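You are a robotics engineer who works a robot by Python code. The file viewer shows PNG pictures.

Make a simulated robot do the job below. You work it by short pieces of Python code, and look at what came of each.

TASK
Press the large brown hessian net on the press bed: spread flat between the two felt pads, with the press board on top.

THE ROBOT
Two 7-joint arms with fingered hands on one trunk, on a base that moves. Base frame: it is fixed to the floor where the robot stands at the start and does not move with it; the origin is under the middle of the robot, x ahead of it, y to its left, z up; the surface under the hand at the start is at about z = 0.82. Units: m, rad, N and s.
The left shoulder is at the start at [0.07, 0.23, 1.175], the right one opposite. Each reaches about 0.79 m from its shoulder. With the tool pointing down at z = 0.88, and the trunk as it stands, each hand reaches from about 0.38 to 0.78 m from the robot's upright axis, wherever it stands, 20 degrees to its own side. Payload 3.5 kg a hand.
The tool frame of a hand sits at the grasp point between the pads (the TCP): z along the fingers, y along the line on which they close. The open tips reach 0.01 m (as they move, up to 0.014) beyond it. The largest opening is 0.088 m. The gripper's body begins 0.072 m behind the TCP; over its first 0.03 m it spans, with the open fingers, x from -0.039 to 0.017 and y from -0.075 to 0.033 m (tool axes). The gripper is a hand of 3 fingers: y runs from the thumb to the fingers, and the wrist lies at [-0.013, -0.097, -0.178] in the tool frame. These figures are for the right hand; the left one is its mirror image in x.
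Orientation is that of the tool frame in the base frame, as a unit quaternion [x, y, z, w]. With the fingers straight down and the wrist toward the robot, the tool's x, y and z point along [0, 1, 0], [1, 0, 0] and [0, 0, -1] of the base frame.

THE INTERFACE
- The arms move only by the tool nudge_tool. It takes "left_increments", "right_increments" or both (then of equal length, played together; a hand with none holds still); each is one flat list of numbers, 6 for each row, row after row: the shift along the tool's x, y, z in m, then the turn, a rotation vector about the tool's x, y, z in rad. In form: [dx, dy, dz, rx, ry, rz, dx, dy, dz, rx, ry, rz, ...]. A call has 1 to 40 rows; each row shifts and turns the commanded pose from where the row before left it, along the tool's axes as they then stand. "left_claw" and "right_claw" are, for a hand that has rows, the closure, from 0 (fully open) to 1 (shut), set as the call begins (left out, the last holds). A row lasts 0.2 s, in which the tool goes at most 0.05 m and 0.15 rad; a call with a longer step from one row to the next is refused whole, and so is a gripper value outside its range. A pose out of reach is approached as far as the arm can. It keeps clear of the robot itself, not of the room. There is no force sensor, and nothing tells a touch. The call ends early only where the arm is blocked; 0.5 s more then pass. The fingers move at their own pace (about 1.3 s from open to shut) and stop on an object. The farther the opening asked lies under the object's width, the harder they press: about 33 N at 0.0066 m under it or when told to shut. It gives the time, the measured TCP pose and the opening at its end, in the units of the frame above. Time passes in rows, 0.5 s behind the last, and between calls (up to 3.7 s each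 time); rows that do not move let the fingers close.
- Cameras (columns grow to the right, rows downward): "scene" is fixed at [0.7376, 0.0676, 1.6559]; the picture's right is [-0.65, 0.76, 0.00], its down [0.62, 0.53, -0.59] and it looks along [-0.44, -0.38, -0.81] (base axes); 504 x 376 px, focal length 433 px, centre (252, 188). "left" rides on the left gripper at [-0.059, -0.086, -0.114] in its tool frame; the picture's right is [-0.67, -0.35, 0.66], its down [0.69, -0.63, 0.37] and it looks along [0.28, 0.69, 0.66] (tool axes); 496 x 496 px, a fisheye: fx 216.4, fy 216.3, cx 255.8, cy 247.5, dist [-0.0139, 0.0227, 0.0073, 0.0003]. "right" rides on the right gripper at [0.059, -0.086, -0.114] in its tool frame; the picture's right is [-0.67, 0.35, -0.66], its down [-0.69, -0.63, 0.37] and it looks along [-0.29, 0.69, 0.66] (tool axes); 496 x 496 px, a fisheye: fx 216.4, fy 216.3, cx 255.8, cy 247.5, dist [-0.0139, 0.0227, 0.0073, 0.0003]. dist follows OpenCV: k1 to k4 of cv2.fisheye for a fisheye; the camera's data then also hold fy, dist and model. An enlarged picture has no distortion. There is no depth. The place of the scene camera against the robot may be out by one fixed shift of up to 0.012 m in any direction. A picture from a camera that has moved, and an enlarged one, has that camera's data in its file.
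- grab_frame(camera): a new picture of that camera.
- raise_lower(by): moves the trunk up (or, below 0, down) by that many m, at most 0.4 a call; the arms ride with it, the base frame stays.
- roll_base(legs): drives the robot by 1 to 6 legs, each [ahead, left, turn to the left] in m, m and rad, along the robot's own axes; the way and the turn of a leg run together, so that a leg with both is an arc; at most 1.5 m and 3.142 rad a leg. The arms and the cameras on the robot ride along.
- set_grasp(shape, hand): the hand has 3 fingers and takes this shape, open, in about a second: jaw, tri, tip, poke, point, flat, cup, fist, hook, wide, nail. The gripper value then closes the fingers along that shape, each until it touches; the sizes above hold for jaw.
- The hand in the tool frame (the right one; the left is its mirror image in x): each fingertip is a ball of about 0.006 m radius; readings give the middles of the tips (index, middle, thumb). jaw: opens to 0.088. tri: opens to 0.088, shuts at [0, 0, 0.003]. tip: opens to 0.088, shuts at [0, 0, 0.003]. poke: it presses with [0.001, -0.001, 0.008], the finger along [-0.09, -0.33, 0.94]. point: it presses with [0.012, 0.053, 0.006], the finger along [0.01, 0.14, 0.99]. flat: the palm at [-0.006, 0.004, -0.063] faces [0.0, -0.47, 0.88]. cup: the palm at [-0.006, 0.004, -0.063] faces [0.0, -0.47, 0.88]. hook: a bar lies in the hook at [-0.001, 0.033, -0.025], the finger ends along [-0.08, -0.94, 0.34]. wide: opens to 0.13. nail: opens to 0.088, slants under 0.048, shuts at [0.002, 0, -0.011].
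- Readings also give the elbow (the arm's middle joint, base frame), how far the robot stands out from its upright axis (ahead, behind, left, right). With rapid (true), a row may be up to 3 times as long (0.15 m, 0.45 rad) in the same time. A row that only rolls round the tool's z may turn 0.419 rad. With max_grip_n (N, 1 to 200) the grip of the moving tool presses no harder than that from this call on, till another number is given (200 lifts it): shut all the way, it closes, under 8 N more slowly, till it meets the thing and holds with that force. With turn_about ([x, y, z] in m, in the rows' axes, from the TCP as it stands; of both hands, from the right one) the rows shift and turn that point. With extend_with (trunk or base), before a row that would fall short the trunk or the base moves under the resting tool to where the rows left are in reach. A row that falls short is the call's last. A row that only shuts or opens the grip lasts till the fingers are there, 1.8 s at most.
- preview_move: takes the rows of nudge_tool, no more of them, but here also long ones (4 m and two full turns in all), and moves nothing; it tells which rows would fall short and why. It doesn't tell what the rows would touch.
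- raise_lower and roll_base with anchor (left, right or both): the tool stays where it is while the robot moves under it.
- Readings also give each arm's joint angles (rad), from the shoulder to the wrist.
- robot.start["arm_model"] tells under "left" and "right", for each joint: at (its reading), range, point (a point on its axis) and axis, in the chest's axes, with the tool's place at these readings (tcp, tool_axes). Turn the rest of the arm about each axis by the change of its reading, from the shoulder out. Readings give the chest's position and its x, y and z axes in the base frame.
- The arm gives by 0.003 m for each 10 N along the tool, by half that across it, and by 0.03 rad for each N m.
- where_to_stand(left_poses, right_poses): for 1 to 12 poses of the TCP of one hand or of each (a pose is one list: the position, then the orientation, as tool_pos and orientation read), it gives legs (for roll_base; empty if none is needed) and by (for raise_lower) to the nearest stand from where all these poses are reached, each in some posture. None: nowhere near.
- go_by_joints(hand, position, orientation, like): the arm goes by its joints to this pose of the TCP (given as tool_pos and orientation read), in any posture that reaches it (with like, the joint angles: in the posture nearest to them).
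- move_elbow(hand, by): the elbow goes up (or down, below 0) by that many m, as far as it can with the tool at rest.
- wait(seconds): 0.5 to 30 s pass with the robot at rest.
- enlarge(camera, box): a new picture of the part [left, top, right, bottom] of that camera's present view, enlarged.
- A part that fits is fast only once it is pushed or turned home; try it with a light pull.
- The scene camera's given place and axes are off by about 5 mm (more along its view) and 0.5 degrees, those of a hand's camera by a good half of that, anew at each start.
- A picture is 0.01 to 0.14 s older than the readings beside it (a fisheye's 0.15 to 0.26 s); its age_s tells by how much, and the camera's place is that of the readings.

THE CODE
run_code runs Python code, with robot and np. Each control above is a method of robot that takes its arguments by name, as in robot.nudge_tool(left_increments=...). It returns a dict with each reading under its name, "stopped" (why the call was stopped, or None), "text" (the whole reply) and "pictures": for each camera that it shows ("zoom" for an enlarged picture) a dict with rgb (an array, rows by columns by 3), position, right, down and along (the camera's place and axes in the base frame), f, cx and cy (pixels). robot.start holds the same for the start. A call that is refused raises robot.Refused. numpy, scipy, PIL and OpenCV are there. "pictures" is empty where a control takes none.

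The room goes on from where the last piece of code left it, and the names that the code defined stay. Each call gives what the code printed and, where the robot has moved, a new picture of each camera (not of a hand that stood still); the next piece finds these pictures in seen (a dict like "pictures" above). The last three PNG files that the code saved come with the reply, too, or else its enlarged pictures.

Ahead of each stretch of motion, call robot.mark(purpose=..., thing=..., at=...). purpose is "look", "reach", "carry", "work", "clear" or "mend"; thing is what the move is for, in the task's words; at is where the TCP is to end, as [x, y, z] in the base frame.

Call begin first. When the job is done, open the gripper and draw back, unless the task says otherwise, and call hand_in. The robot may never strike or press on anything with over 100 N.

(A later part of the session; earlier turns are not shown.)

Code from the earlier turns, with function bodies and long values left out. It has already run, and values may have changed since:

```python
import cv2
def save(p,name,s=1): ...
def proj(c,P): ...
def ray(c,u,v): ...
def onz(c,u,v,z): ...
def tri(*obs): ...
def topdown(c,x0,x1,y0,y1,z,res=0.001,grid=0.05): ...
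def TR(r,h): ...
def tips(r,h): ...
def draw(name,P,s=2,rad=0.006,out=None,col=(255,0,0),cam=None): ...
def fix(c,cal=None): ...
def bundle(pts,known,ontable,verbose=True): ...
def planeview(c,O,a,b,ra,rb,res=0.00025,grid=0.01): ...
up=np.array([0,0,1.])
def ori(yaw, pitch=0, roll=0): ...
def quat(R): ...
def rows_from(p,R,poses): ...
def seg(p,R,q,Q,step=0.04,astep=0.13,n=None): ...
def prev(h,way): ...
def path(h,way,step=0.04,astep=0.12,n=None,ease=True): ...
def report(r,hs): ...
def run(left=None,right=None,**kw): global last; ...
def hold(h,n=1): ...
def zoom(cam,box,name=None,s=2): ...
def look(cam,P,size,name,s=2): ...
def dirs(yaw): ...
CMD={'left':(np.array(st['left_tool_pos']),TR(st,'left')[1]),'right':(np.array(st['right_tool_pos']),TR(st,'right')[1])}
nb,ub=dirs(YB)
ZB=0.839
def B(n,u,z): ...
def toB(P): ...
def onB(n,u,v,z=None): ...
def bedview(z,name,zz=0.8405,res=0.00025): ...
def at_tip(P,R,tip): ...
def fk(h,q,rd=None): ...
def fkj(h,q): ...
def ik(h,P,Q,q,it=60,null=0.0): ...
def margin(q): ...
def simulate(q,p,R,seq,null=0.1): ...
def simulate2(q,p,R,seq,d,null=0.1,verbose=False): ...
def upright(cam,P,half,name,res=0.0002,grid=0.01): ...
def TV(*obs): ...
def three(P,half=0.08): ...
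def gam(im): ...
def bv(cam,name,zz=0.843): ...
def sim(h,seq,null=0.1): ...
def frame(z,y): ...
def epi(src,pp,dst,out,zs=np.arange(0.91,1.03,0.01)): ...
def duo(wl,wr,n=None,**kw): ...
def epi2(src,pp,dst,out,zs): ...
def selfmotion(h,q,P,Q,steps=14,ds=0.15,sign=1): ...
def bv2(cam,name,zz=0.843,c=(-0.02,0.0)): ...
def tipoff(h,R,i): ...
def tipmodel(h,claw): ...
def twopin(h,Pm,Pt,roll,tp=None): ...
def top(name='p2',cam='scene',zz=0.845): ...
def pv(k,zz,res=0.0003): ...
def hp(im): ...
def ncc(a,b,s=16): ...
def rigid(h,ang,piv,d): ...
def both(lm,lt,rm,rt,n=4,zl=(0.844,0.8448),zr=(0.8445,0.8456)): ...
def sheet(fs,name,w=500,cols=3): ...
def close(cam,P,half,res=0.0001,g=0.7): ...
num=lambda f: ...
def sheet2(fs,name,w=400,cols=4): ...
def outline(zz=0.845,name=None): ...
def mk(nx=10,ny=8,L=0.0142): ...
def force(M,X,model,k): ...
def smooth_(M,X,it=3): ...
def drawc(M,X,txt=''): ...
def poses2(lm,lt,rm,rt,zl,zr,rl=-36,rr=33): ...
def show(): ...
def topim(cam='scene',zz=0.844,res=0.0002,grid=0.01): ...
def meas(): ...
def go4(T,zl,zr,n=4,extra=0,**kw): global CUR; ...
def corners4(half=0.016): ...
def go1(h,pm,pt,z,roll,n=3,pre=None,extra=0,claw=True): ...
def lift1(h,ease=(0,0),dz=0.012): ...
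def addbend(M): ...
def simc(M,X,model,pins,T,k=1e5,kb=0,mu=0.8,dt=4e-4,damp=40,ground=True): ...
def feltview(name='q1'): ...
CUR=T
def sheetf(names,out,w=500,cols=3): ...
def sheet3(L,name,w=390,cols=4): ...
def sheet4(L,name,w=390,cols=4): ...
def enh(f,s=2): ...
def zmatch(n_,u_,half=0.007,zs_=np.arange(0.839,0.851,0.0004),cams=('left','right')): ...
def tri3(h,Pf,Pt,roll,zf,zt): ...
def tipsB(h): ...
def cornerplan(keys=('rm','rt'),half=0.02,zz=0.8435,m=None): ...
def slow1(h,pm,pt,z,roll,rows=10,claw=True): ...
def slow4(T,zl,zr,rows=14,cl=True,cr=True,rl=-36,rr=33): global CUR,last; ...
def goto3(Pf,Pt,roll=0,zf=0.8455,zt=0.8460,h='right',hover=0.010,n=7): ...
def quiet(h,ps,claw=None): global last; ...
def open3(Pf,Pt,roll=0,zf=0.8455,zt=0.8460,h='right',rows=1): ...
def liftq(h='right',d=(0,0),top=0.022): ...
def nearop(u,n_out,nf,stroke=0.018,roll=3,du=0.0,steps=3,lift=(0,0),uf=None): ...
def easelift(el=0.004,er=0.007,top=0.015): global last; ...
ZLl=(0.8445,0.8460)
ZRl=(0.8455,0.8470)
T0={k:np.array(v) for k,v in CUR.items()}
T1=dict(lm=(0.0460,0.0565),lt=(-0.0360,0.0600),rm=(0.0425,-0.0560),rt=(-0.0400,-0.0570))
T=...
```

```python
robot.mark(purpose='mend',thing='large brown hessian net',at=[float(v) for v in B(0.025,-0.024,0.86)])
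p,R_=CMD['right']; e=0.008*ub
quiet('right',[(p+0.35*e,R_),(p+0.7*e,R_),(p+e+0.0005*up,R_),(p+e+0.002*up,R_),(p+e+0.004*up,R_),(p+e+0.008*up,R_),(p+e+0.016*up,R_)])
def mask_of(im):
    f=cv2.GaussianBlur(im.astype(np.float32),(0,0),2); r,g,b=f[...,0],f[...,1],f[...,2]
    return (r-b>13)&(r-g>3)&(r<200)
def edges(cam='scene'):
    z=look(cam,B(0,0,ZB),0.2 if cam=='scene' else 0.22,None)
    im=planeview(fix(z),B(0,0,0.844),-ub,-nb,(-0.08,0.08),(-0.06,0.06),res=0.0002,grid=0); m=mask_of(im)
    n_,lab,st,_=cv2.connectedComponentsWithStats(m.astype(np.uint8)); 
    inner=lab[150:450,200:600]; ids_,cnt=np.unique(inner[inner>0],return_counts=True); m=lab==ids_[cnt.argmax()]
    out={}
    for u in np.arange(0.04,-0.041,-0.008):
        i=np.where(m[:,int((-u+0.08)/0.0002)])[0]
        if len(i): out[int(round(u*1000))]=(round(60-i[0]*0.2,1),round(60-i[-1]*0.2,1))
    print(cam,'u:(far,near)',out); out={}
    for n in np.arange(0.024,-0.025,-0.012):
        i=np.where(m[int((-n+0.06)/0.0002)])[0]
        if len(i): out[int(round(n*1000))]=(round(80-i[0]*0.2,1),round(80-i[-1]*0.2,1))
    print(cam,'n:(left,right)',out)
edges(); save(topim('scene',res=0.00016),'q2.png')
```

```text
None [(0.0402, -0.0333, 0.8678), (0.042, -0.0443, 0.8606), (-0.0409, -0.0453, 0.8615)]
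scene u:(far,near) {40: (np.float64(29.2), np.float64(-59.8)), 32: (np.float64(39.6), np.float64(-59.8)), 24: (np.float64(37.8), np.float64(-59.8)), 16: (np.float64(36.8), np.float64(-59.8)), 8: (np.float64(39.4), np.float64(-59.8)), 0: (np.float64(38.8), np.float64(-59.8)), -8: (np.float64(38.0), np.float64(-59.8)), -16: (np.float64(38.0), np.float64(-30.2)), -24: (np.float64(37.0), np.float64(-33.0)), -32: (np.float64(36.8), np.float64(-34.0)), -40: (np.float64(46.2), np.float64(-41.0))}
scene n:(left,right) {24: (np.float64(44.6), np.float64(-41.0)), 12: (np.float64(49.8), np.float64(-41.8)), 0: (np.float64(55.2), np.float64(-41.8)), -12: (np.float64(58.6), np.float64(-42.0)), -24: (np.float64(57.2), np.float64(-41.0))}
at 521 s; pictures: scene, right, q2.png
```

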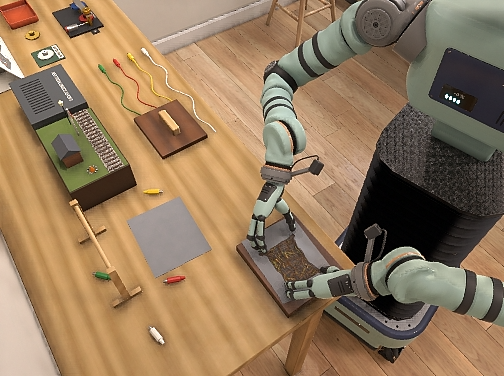

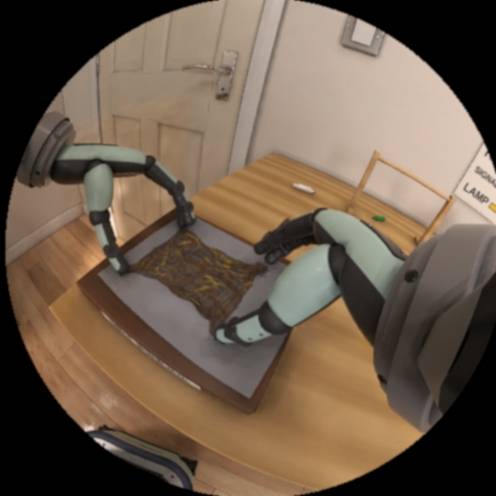

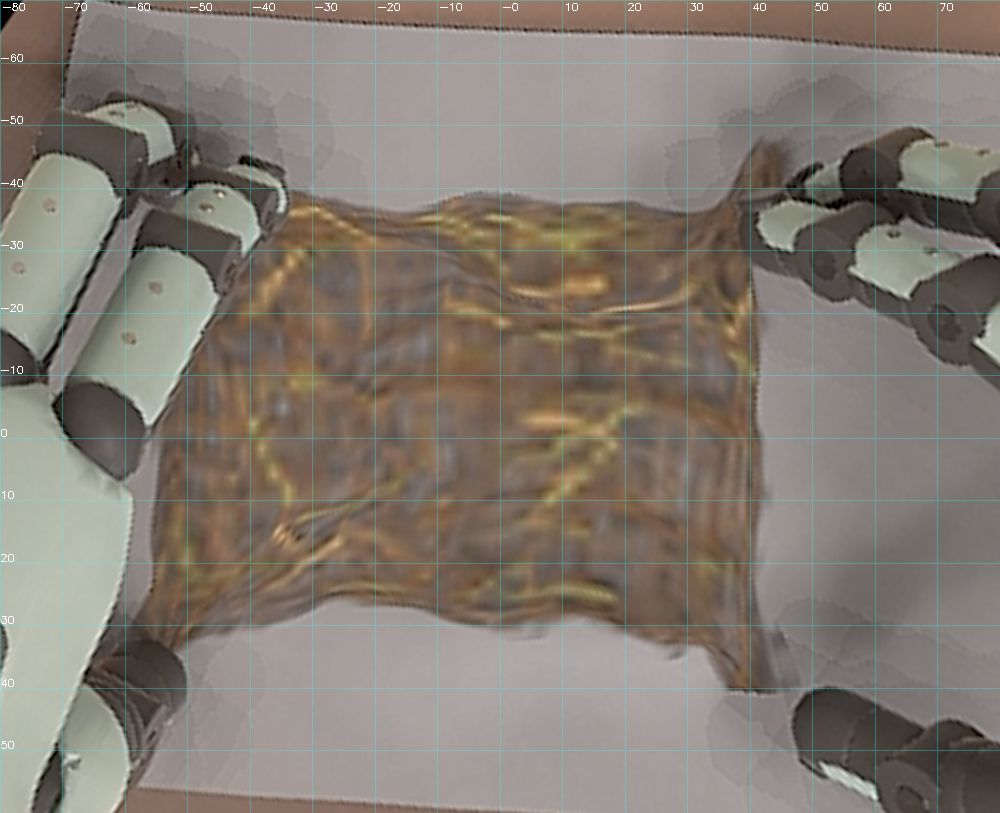

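```python
import inspect
print(CUR)
print(meas())
save(topim('scene',res=0.00016),'q2.png')
save(topim('right',res=0.00016),'q3.png')
save(topim('left',res=0.00016),'q4.png')
```

```text
{'lm': array([0.046 , 0.0565]), 'lt': array([-0.036,  0.06 ]), 'rm': array([ 0.0425, -0.056 ]), 'rt': array([-0.04 , -0.057])}
{'lm': array([0.0443, 0.0571, 0.8482]), 'lt': array([-0.0371,  0.0597,  0.8488]), 'rm': array([ 0.042 , -0.0443,  0.8606]), 'rt': array([-0.0409, -0.0453,  0.8615])}
at 521 s; pictures: q2.png, q3.png, q4.png
```

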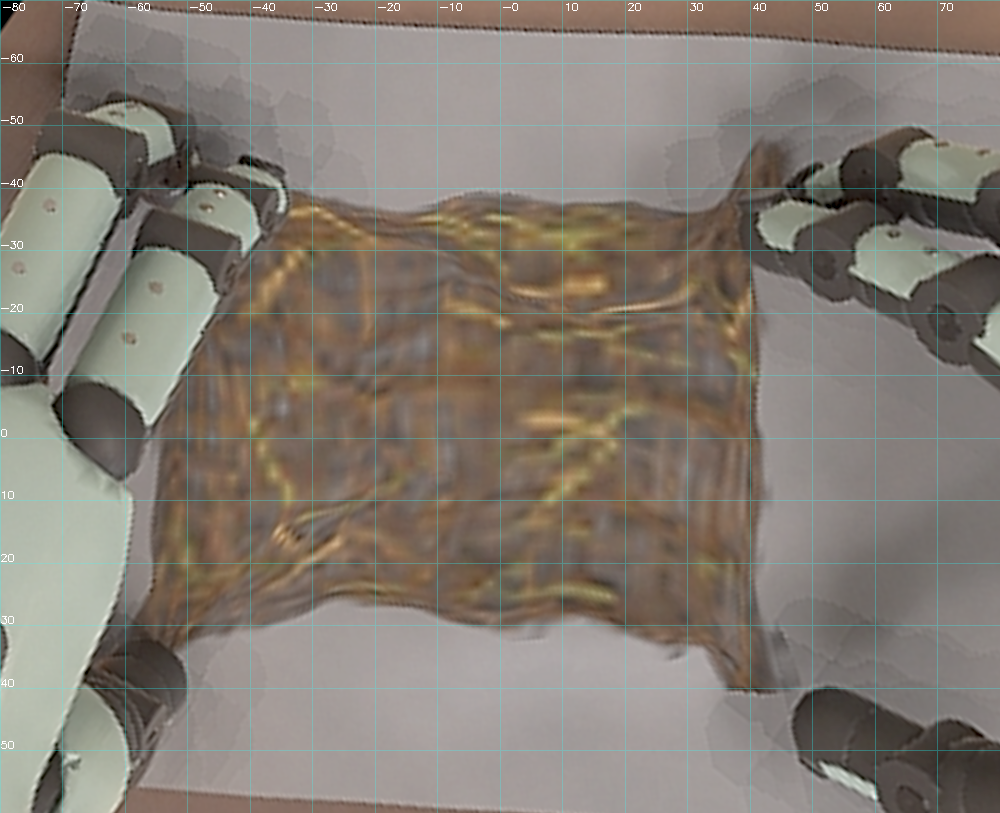

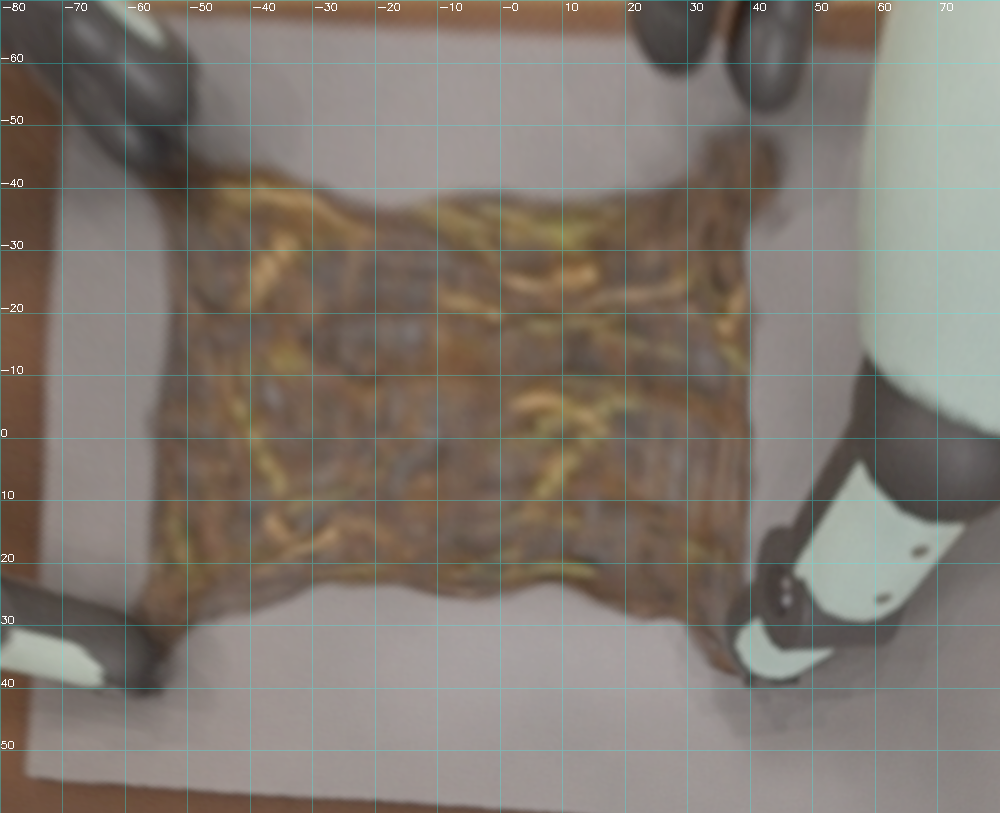

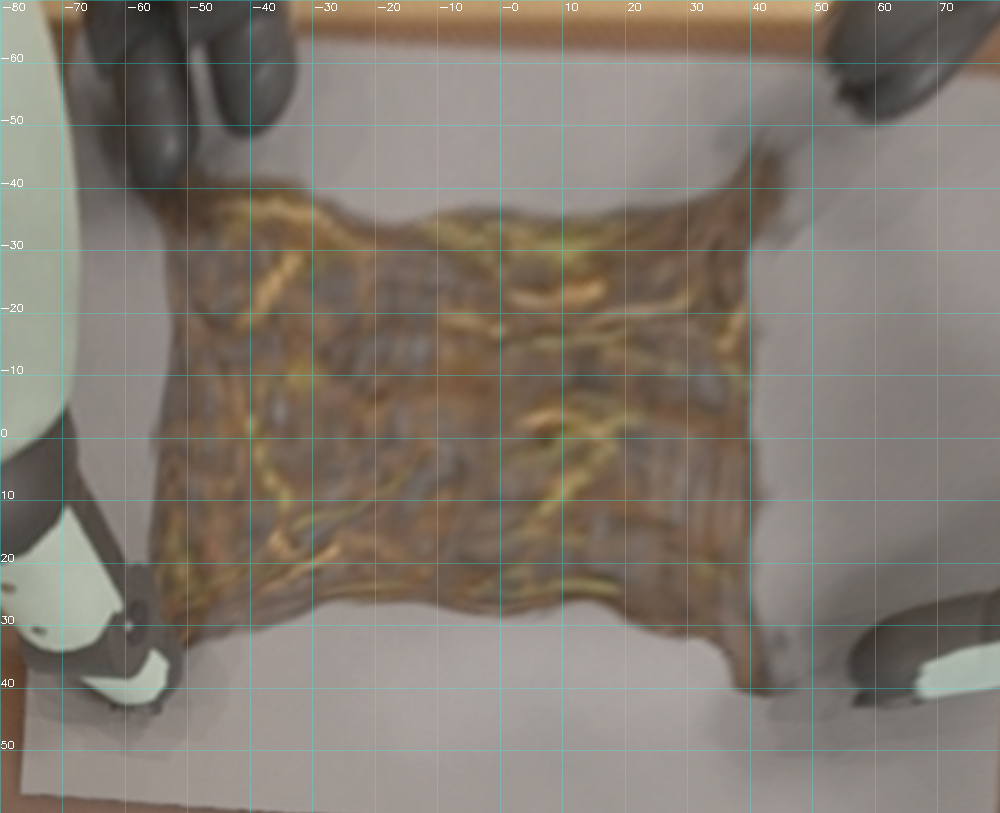

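```python
import os,time,glob
fs=sorted(glob.glob('*.png')+glob.glob('*.npy')+glob.glob('*.pkl')+glob.glob('*.npz'),key=os.path.getmtime)
print(os.getcwd(),len(fs)); print([(f,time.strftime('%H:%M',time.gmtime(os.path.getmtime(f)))) for f in fs])
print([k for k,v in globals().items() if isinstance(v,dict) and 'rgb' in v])
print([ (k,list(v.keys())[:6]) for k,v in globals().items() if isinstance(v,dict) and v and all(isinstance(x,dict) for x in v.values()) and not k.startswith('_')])
```

```text
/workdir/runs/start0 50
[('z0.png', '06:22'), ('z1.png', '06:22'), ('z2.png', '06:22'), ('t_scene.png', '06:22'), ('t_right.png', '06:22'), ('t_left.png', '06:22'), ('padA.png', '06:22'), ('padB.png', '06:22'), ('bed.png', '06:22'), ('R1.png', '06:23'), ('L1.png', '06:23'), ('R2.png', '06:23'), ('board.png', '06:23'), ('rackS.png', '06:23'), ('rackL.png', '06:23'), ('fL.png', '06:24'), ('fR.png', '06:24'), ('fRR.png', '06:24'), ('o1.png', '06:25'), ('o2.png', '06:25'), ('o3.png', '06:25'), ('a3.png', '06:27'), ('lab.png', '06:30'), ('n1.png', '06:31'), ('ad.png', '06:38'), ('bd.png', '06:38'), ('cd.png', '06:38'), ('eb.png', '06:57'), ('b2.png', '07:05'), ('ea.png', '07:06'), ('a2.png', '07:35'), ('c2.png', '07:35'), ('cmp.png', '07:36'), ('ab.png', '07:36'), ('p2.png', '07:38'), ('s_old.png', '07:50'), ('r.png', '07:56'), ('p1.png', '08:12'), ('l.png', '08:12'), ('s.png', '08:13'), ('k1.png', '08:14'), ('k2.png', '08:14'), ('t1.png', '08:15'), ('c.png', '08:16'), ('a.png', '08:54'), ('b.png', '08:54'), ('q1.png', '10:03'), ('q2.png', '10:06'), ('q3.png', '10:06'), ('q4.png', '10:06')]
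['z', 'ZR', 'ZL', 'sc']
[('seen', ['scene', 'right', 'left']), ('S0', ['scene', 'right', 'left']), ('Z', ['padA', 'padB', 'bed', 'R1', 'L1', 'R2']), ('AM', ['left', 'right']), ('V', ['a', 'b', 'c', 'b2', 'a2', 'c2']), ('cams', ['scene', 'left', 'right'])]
at 521 s; pictures: none, as the robot has not moved
```

View /workdir/runs/start0/rackS.png

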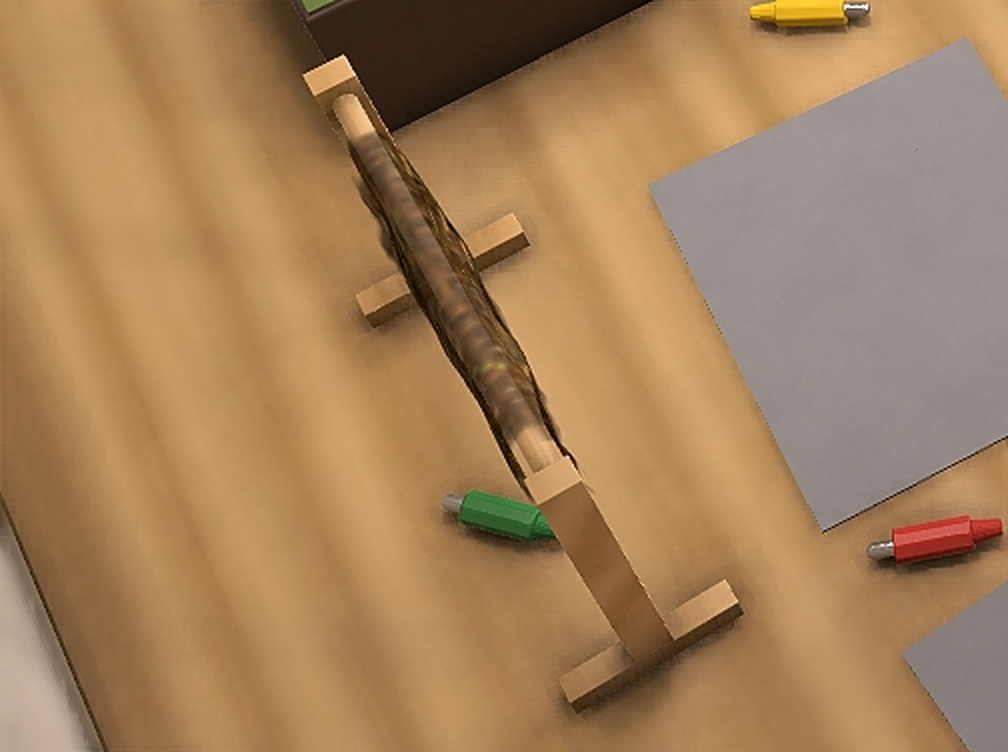

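View /workdir/runs/start0/rackL.png

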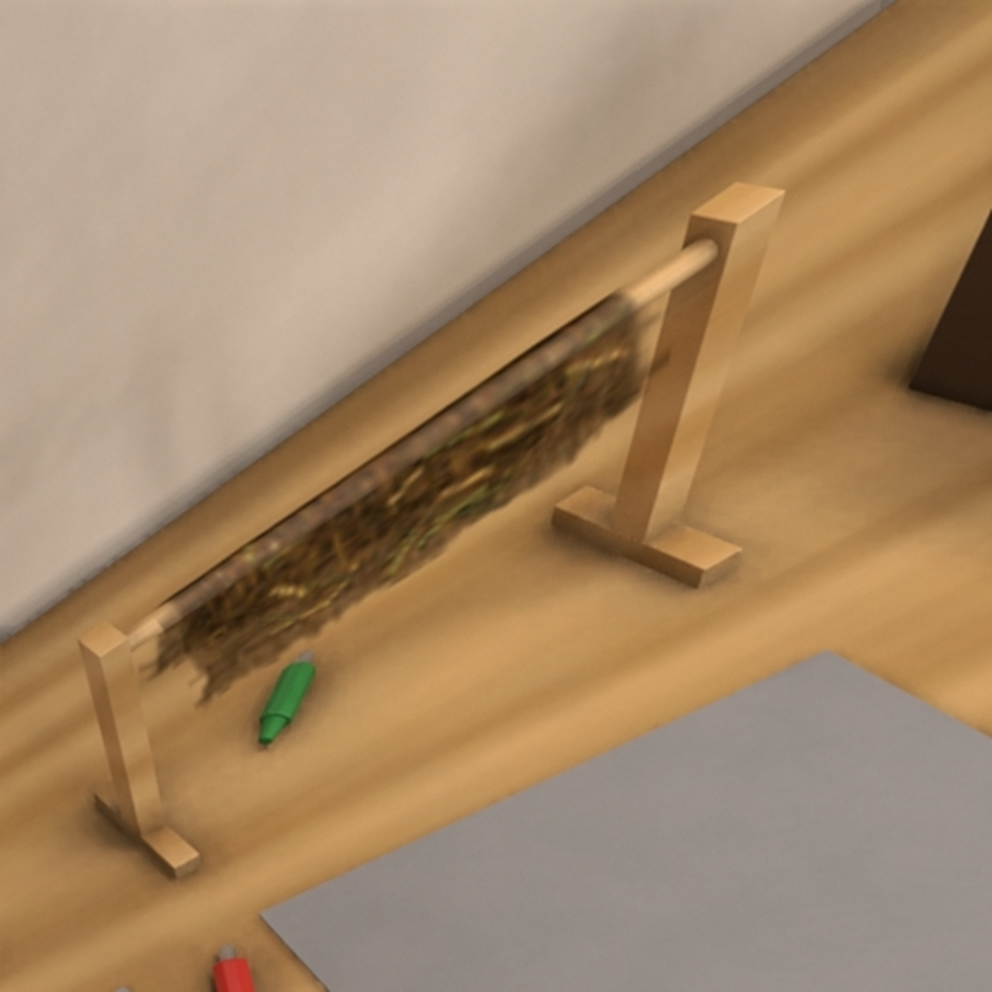

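View /workdir/runs/start0/z0.png

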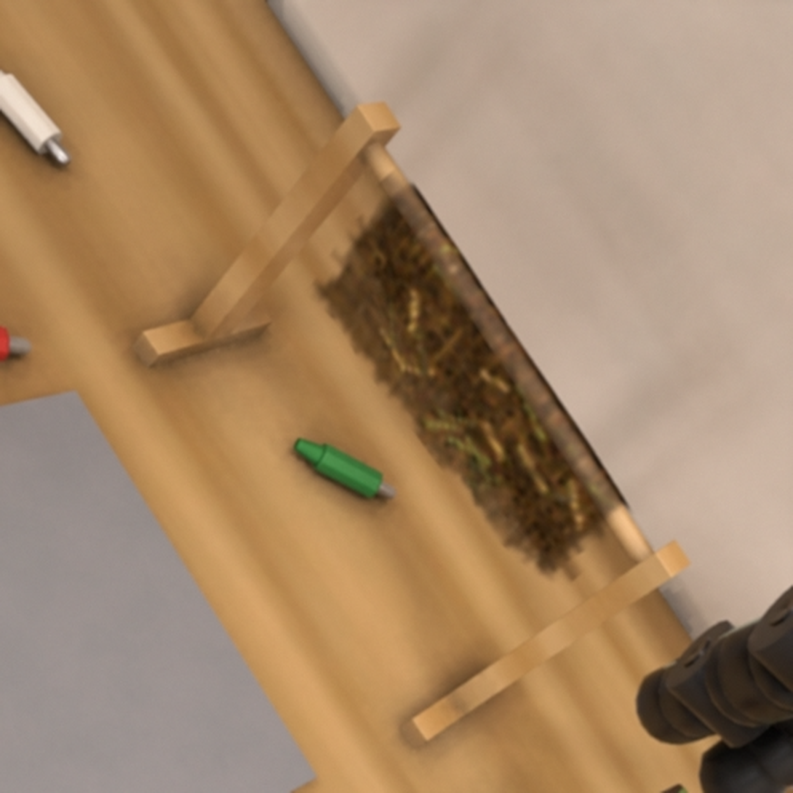

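View /workdir/runs/start0/cmp.png

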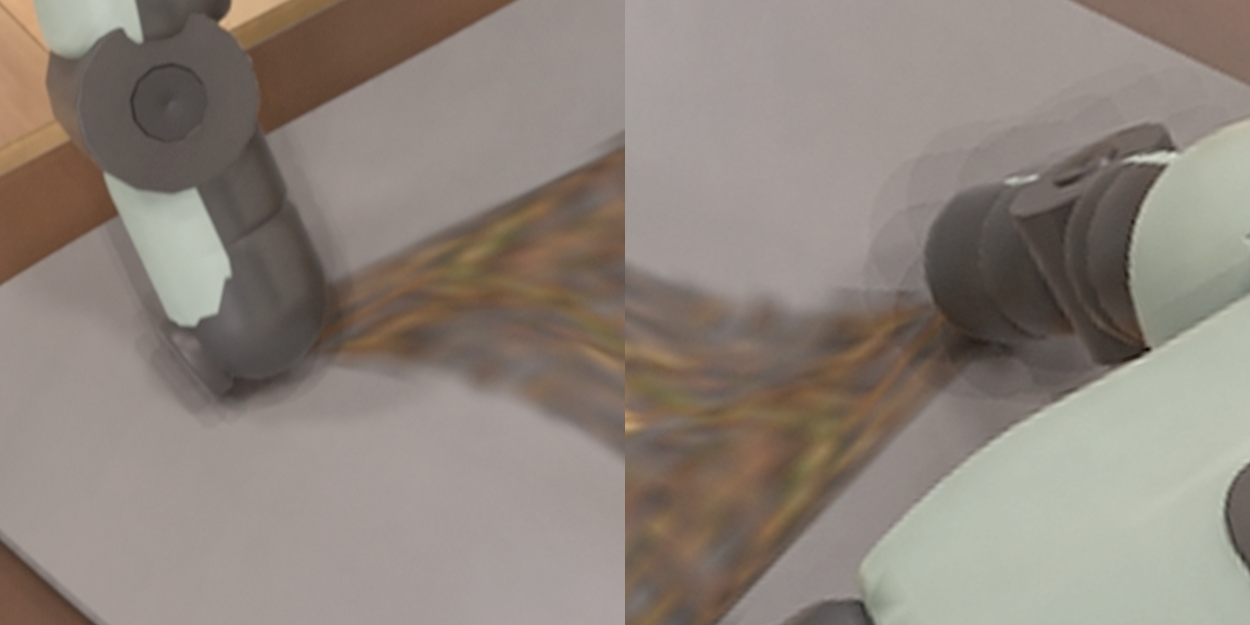

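View /workdir/runs/start0/n1.png

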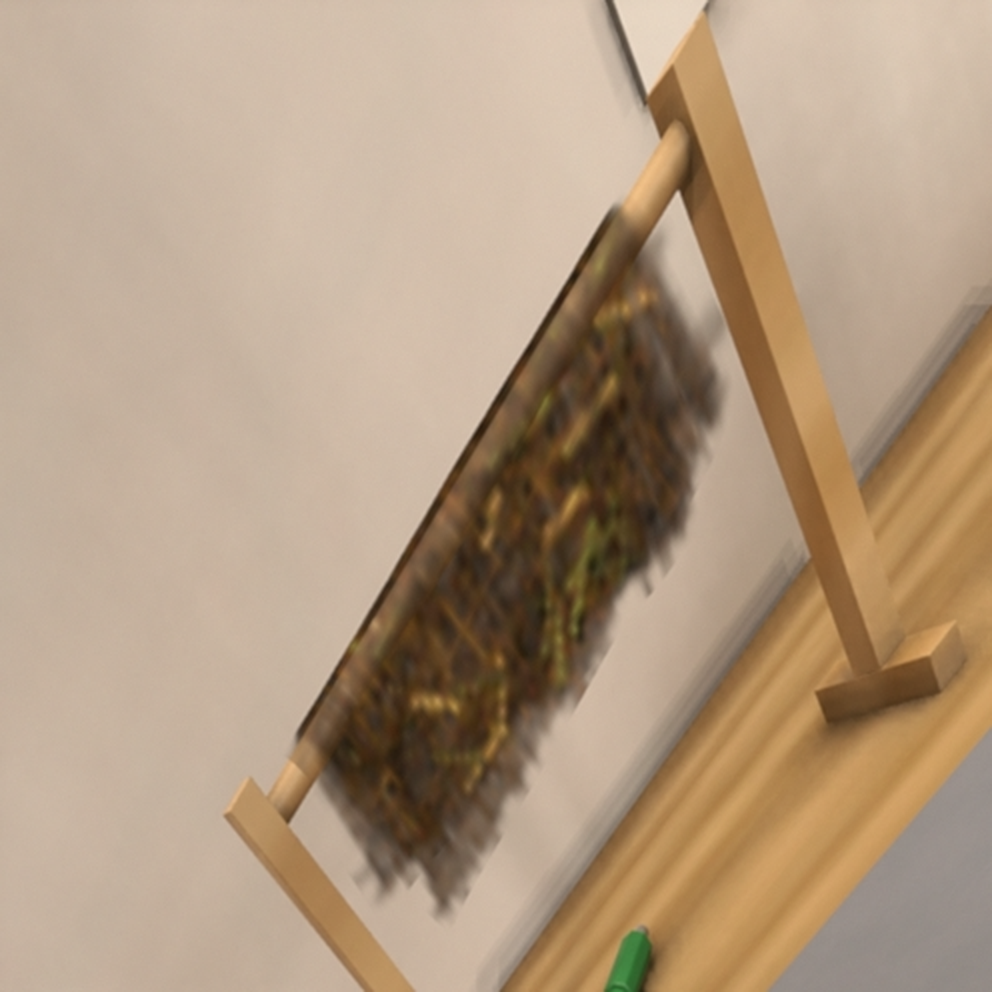

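View /workdir/runs/start0/ad.png

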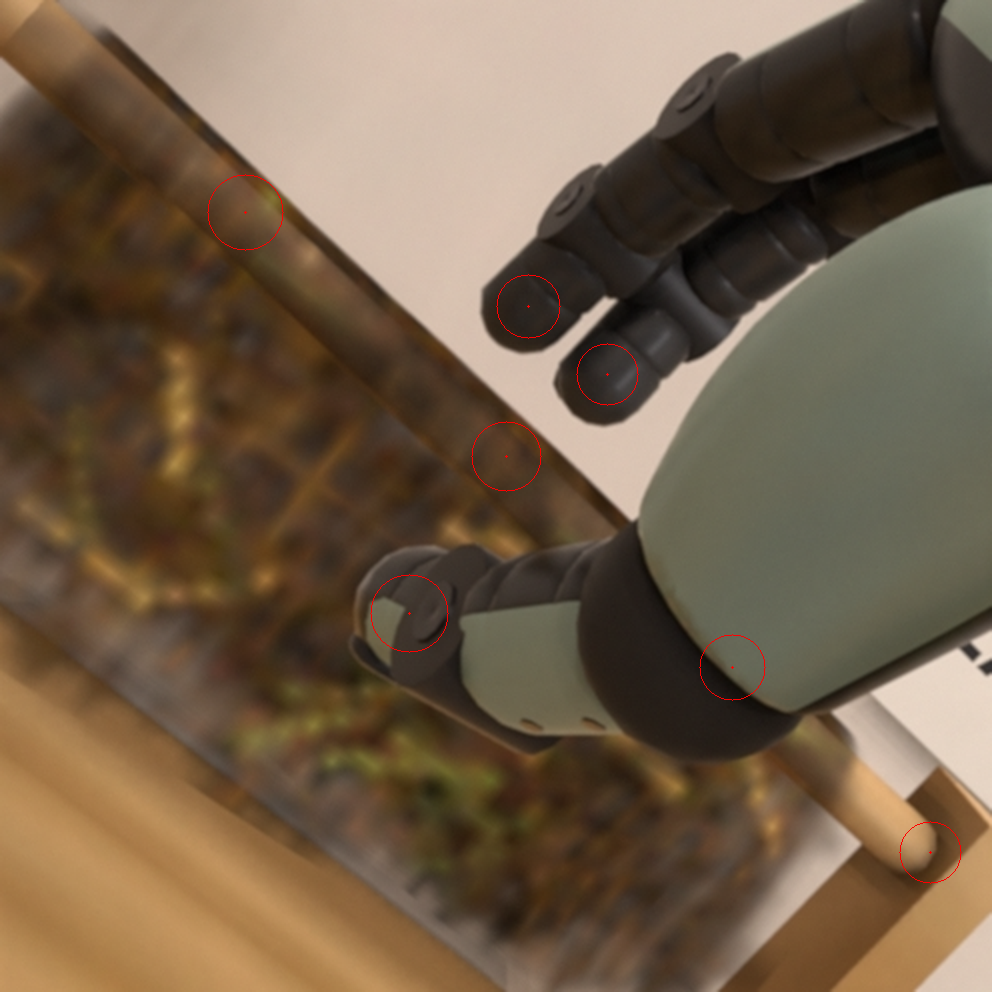

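View /workdir/runs/start0/eb.png

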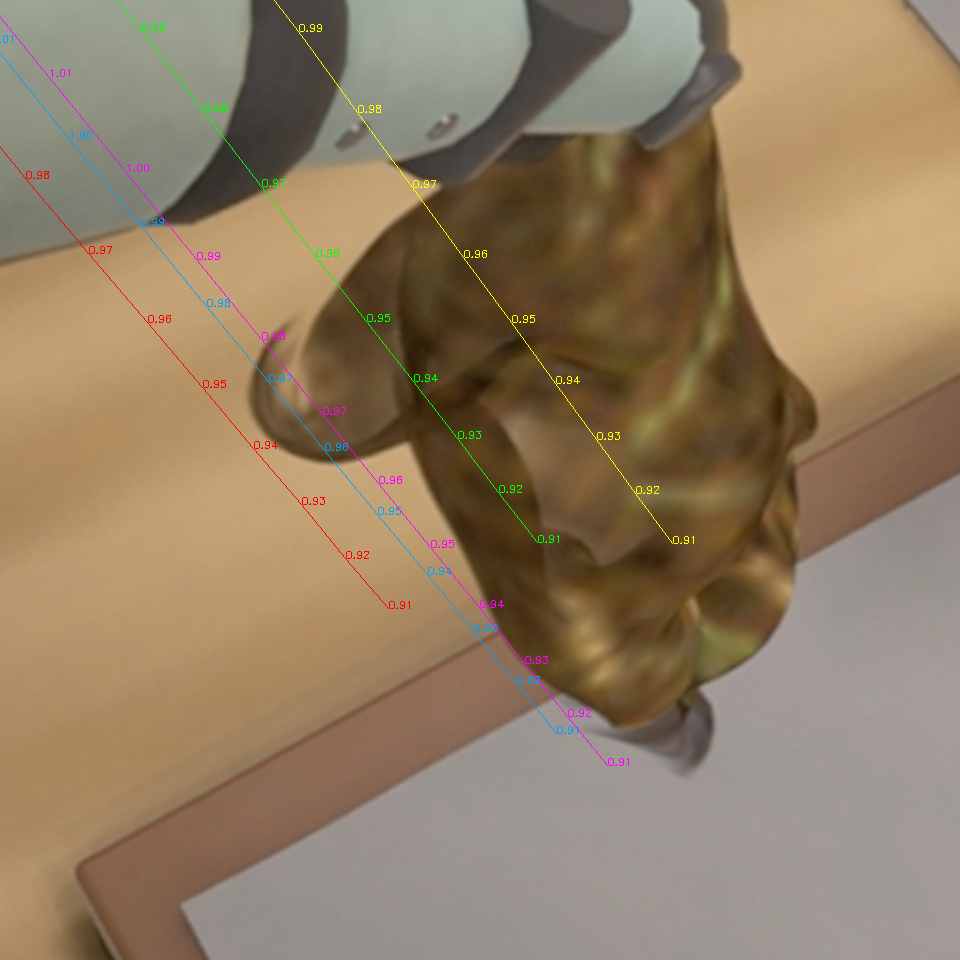

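View /workdir/runs/start0/ea.png

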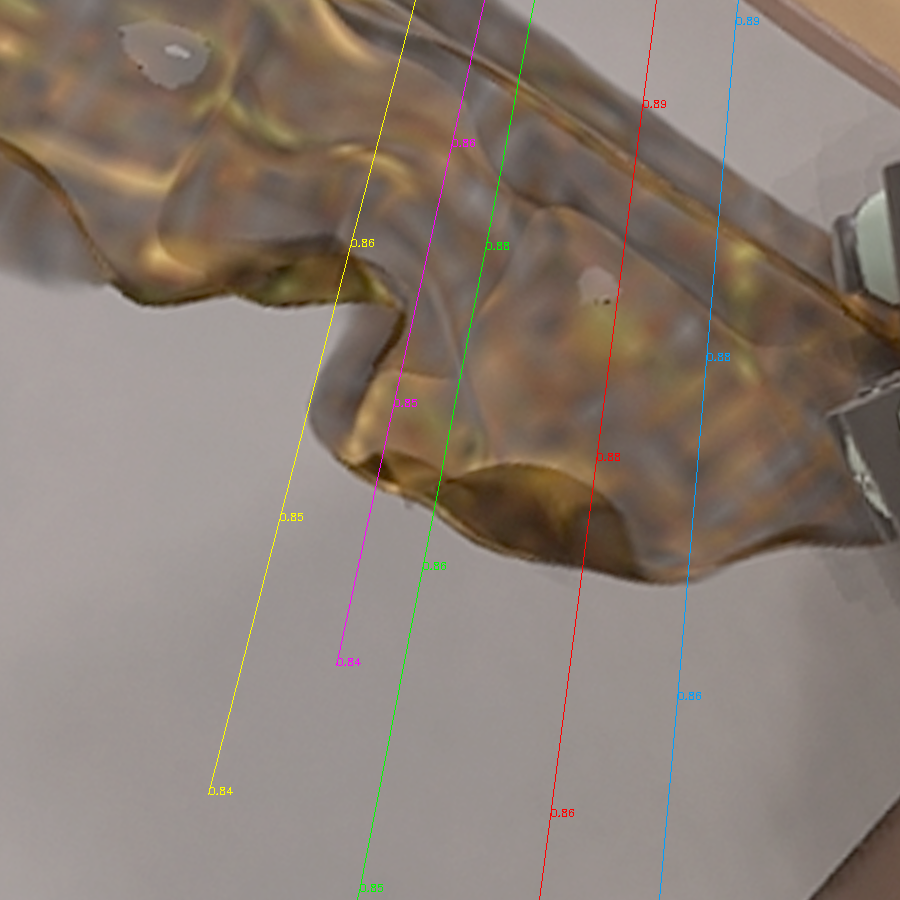

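View /workdir/runs/start0/q1.png

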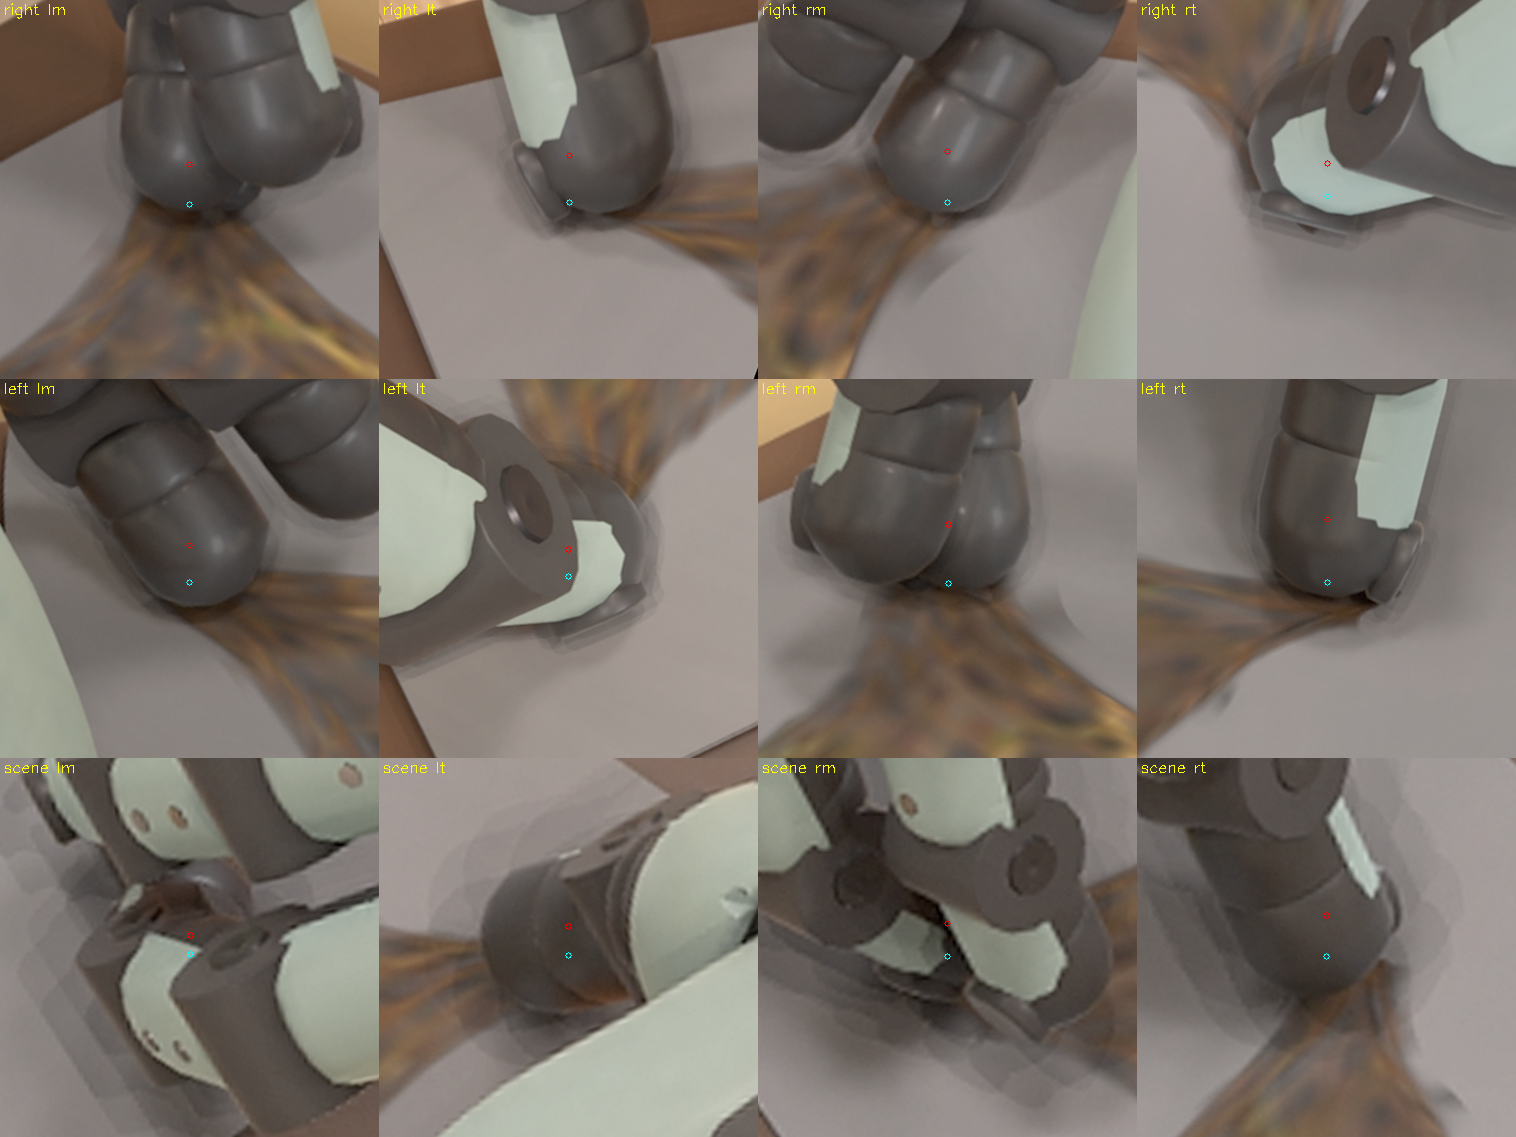

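```python
fs=sorted(glob.glob('pics/*.png'),key=os.path.getmtime)
print(len(fs)); 
print([(os.path.basename(f),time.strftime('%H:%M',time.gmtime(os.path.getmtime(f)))) for f in fs if '06:30'<=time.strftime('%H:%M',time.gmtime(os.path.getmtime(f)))<='07:10'])
```

```text
2082
[]
at 521 s; pictures: none, as the robot has not moved
```

```python
fs=sorted(os.path.basename(f) for f in glob.glob('pics/*.png'))
print(fs[:60]); print(fs[-10:])
import collections
print(collections.Counter(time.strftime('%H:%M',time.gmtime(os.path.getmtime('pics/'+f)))[:4] for f in fs))
```

```text
['000_left.png', '000_right.png', '000_scene.png', '001_left.png', '001_right.png', '001_scene.png', '002_zoom.png', '003_zoom.png', '004_zoom.png', '005_zoom.png', '006_zoom.png', '007_zoom.png', '008_zoom.png', '009_zoom.png', '010_zoom.png', '011_zoom.png', '012_zoom.png', '013_zoom.png', '014_zoom.png', '015_zoom.png', '016_zoom.png', '017_zoom.png', '018_zoom.png', '019_zoom.png', '020_zoom.png', '021_zoom.png', '022_zoom.png', '027_left.png', '027_right.png', '027_scene.png', '029_left.png', '030_zoom.png', '031_right.png', '032_zoom.png', '033_scene.png', '034_zoom.png', '035_left.png', '035_right.png', '035_scene.png', '036_zoom.png', '037_zoom.png', '039_right.png', '040_zoom.png', '041_left.png', '041_right.png', '041_scene.png', '043_right.png', '044_zoom.png', '045_left.png', '045_right.png', '045_scene.png', '047_left.png', '048_zoom.png', '049_right.png', '050_zoom.png', '051_left.png', '051_right.png', '051_scene.png', '053_left.png', '054_zoom.png']
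['988_scene.png', '989_zoom.png', '990_left.png', '990_right.png', '990_scene.png', '995_scene.png', '996_zoom.png', '997_left.png', '997_right.png', '997_scene.png']
Counter({'00:0': 2082})
at 521 s; pictures: none, as the robot has not moved
```

```python
from PIL import Image
fs=sorted((int(os.path.basename(f).split('_')[0]),os.path.basename(f)) for f in glob.glob('pics/*.png'))
zs=[(i,f) for i,f in fs if f.endswith('zoom.png') and 90<=i<=330]
print(len(zs))
def sheetz(items,name,s=190,cols=8):
    ims=[]
    for i,f in items:
        im=np.array(Image.open('pics/'+f).convert('RGB').resize((s,s),Image.LANCZOS)); cv2.putText(im,str(i),(3,16),0,0.55,(255,255,0),2); ims.append(im)
    while len(ims)%cols: ims.append(np.zeros((s,s,3),np.uint8))
    Image.fromarray(np.vstack([np.hstack(ims[k:k+cols]) for k in range(0,len(ims),cols)])).save(name)
sheetz(zs[:56],'q1.png'); sheetz(zs[56:112],'q2.png')
```

```text
82
at 521 s; pictures: q1.png, q2.png
```

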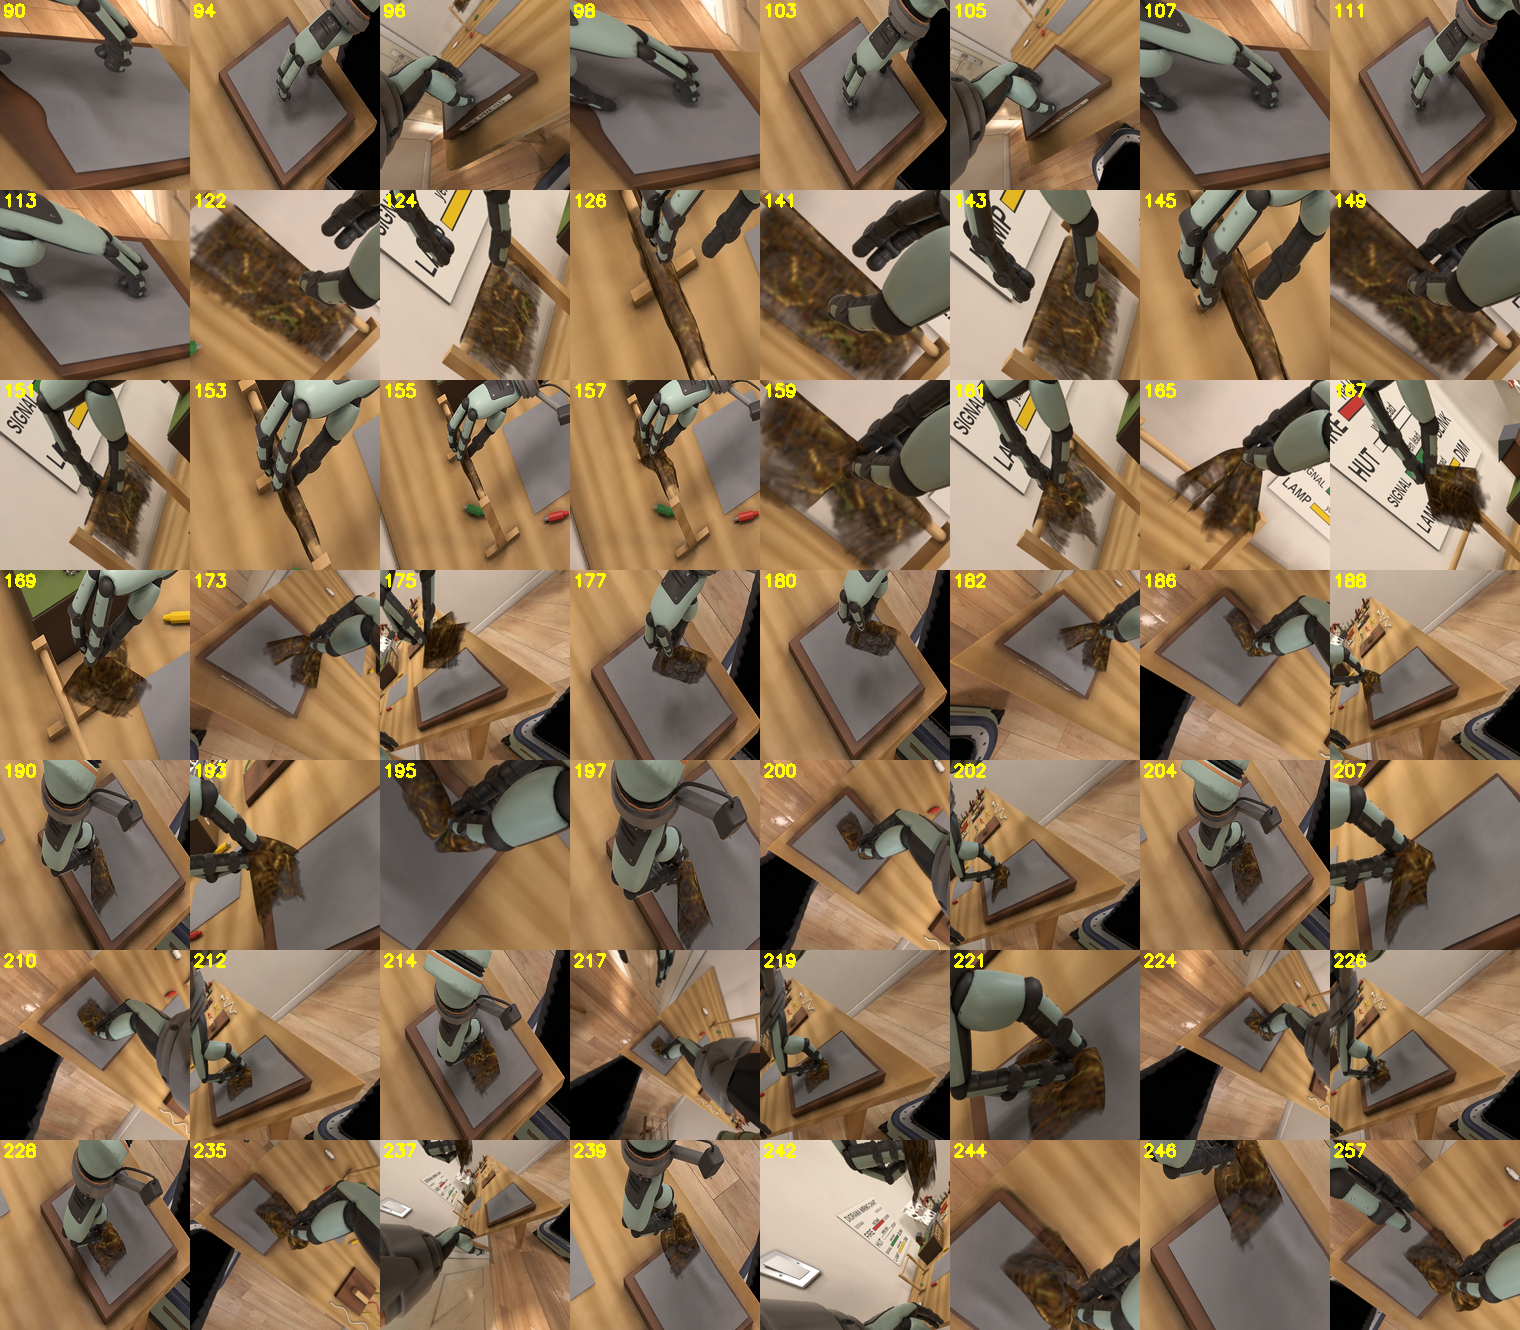

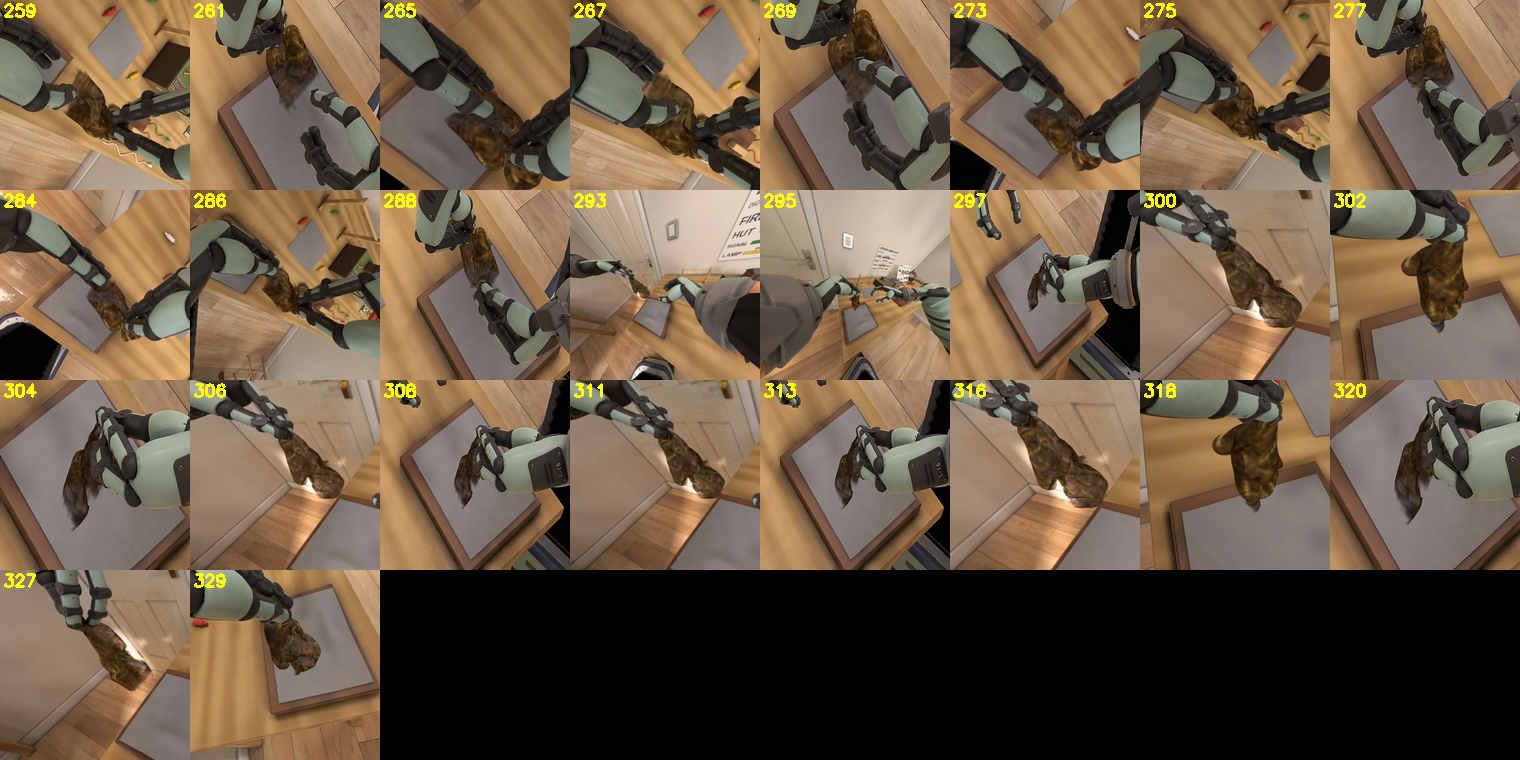

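```python
zs=[(i,f) for i,f in fs if f.endswith('zoom.png') and 330<i<=620]
print(len(zs)); sheetz(zs[:56],'q1.png'); sheetz(zs[56:112],'q2.png')
```

```text
105
at 521 s; pictures: q1.png, q2.png
```

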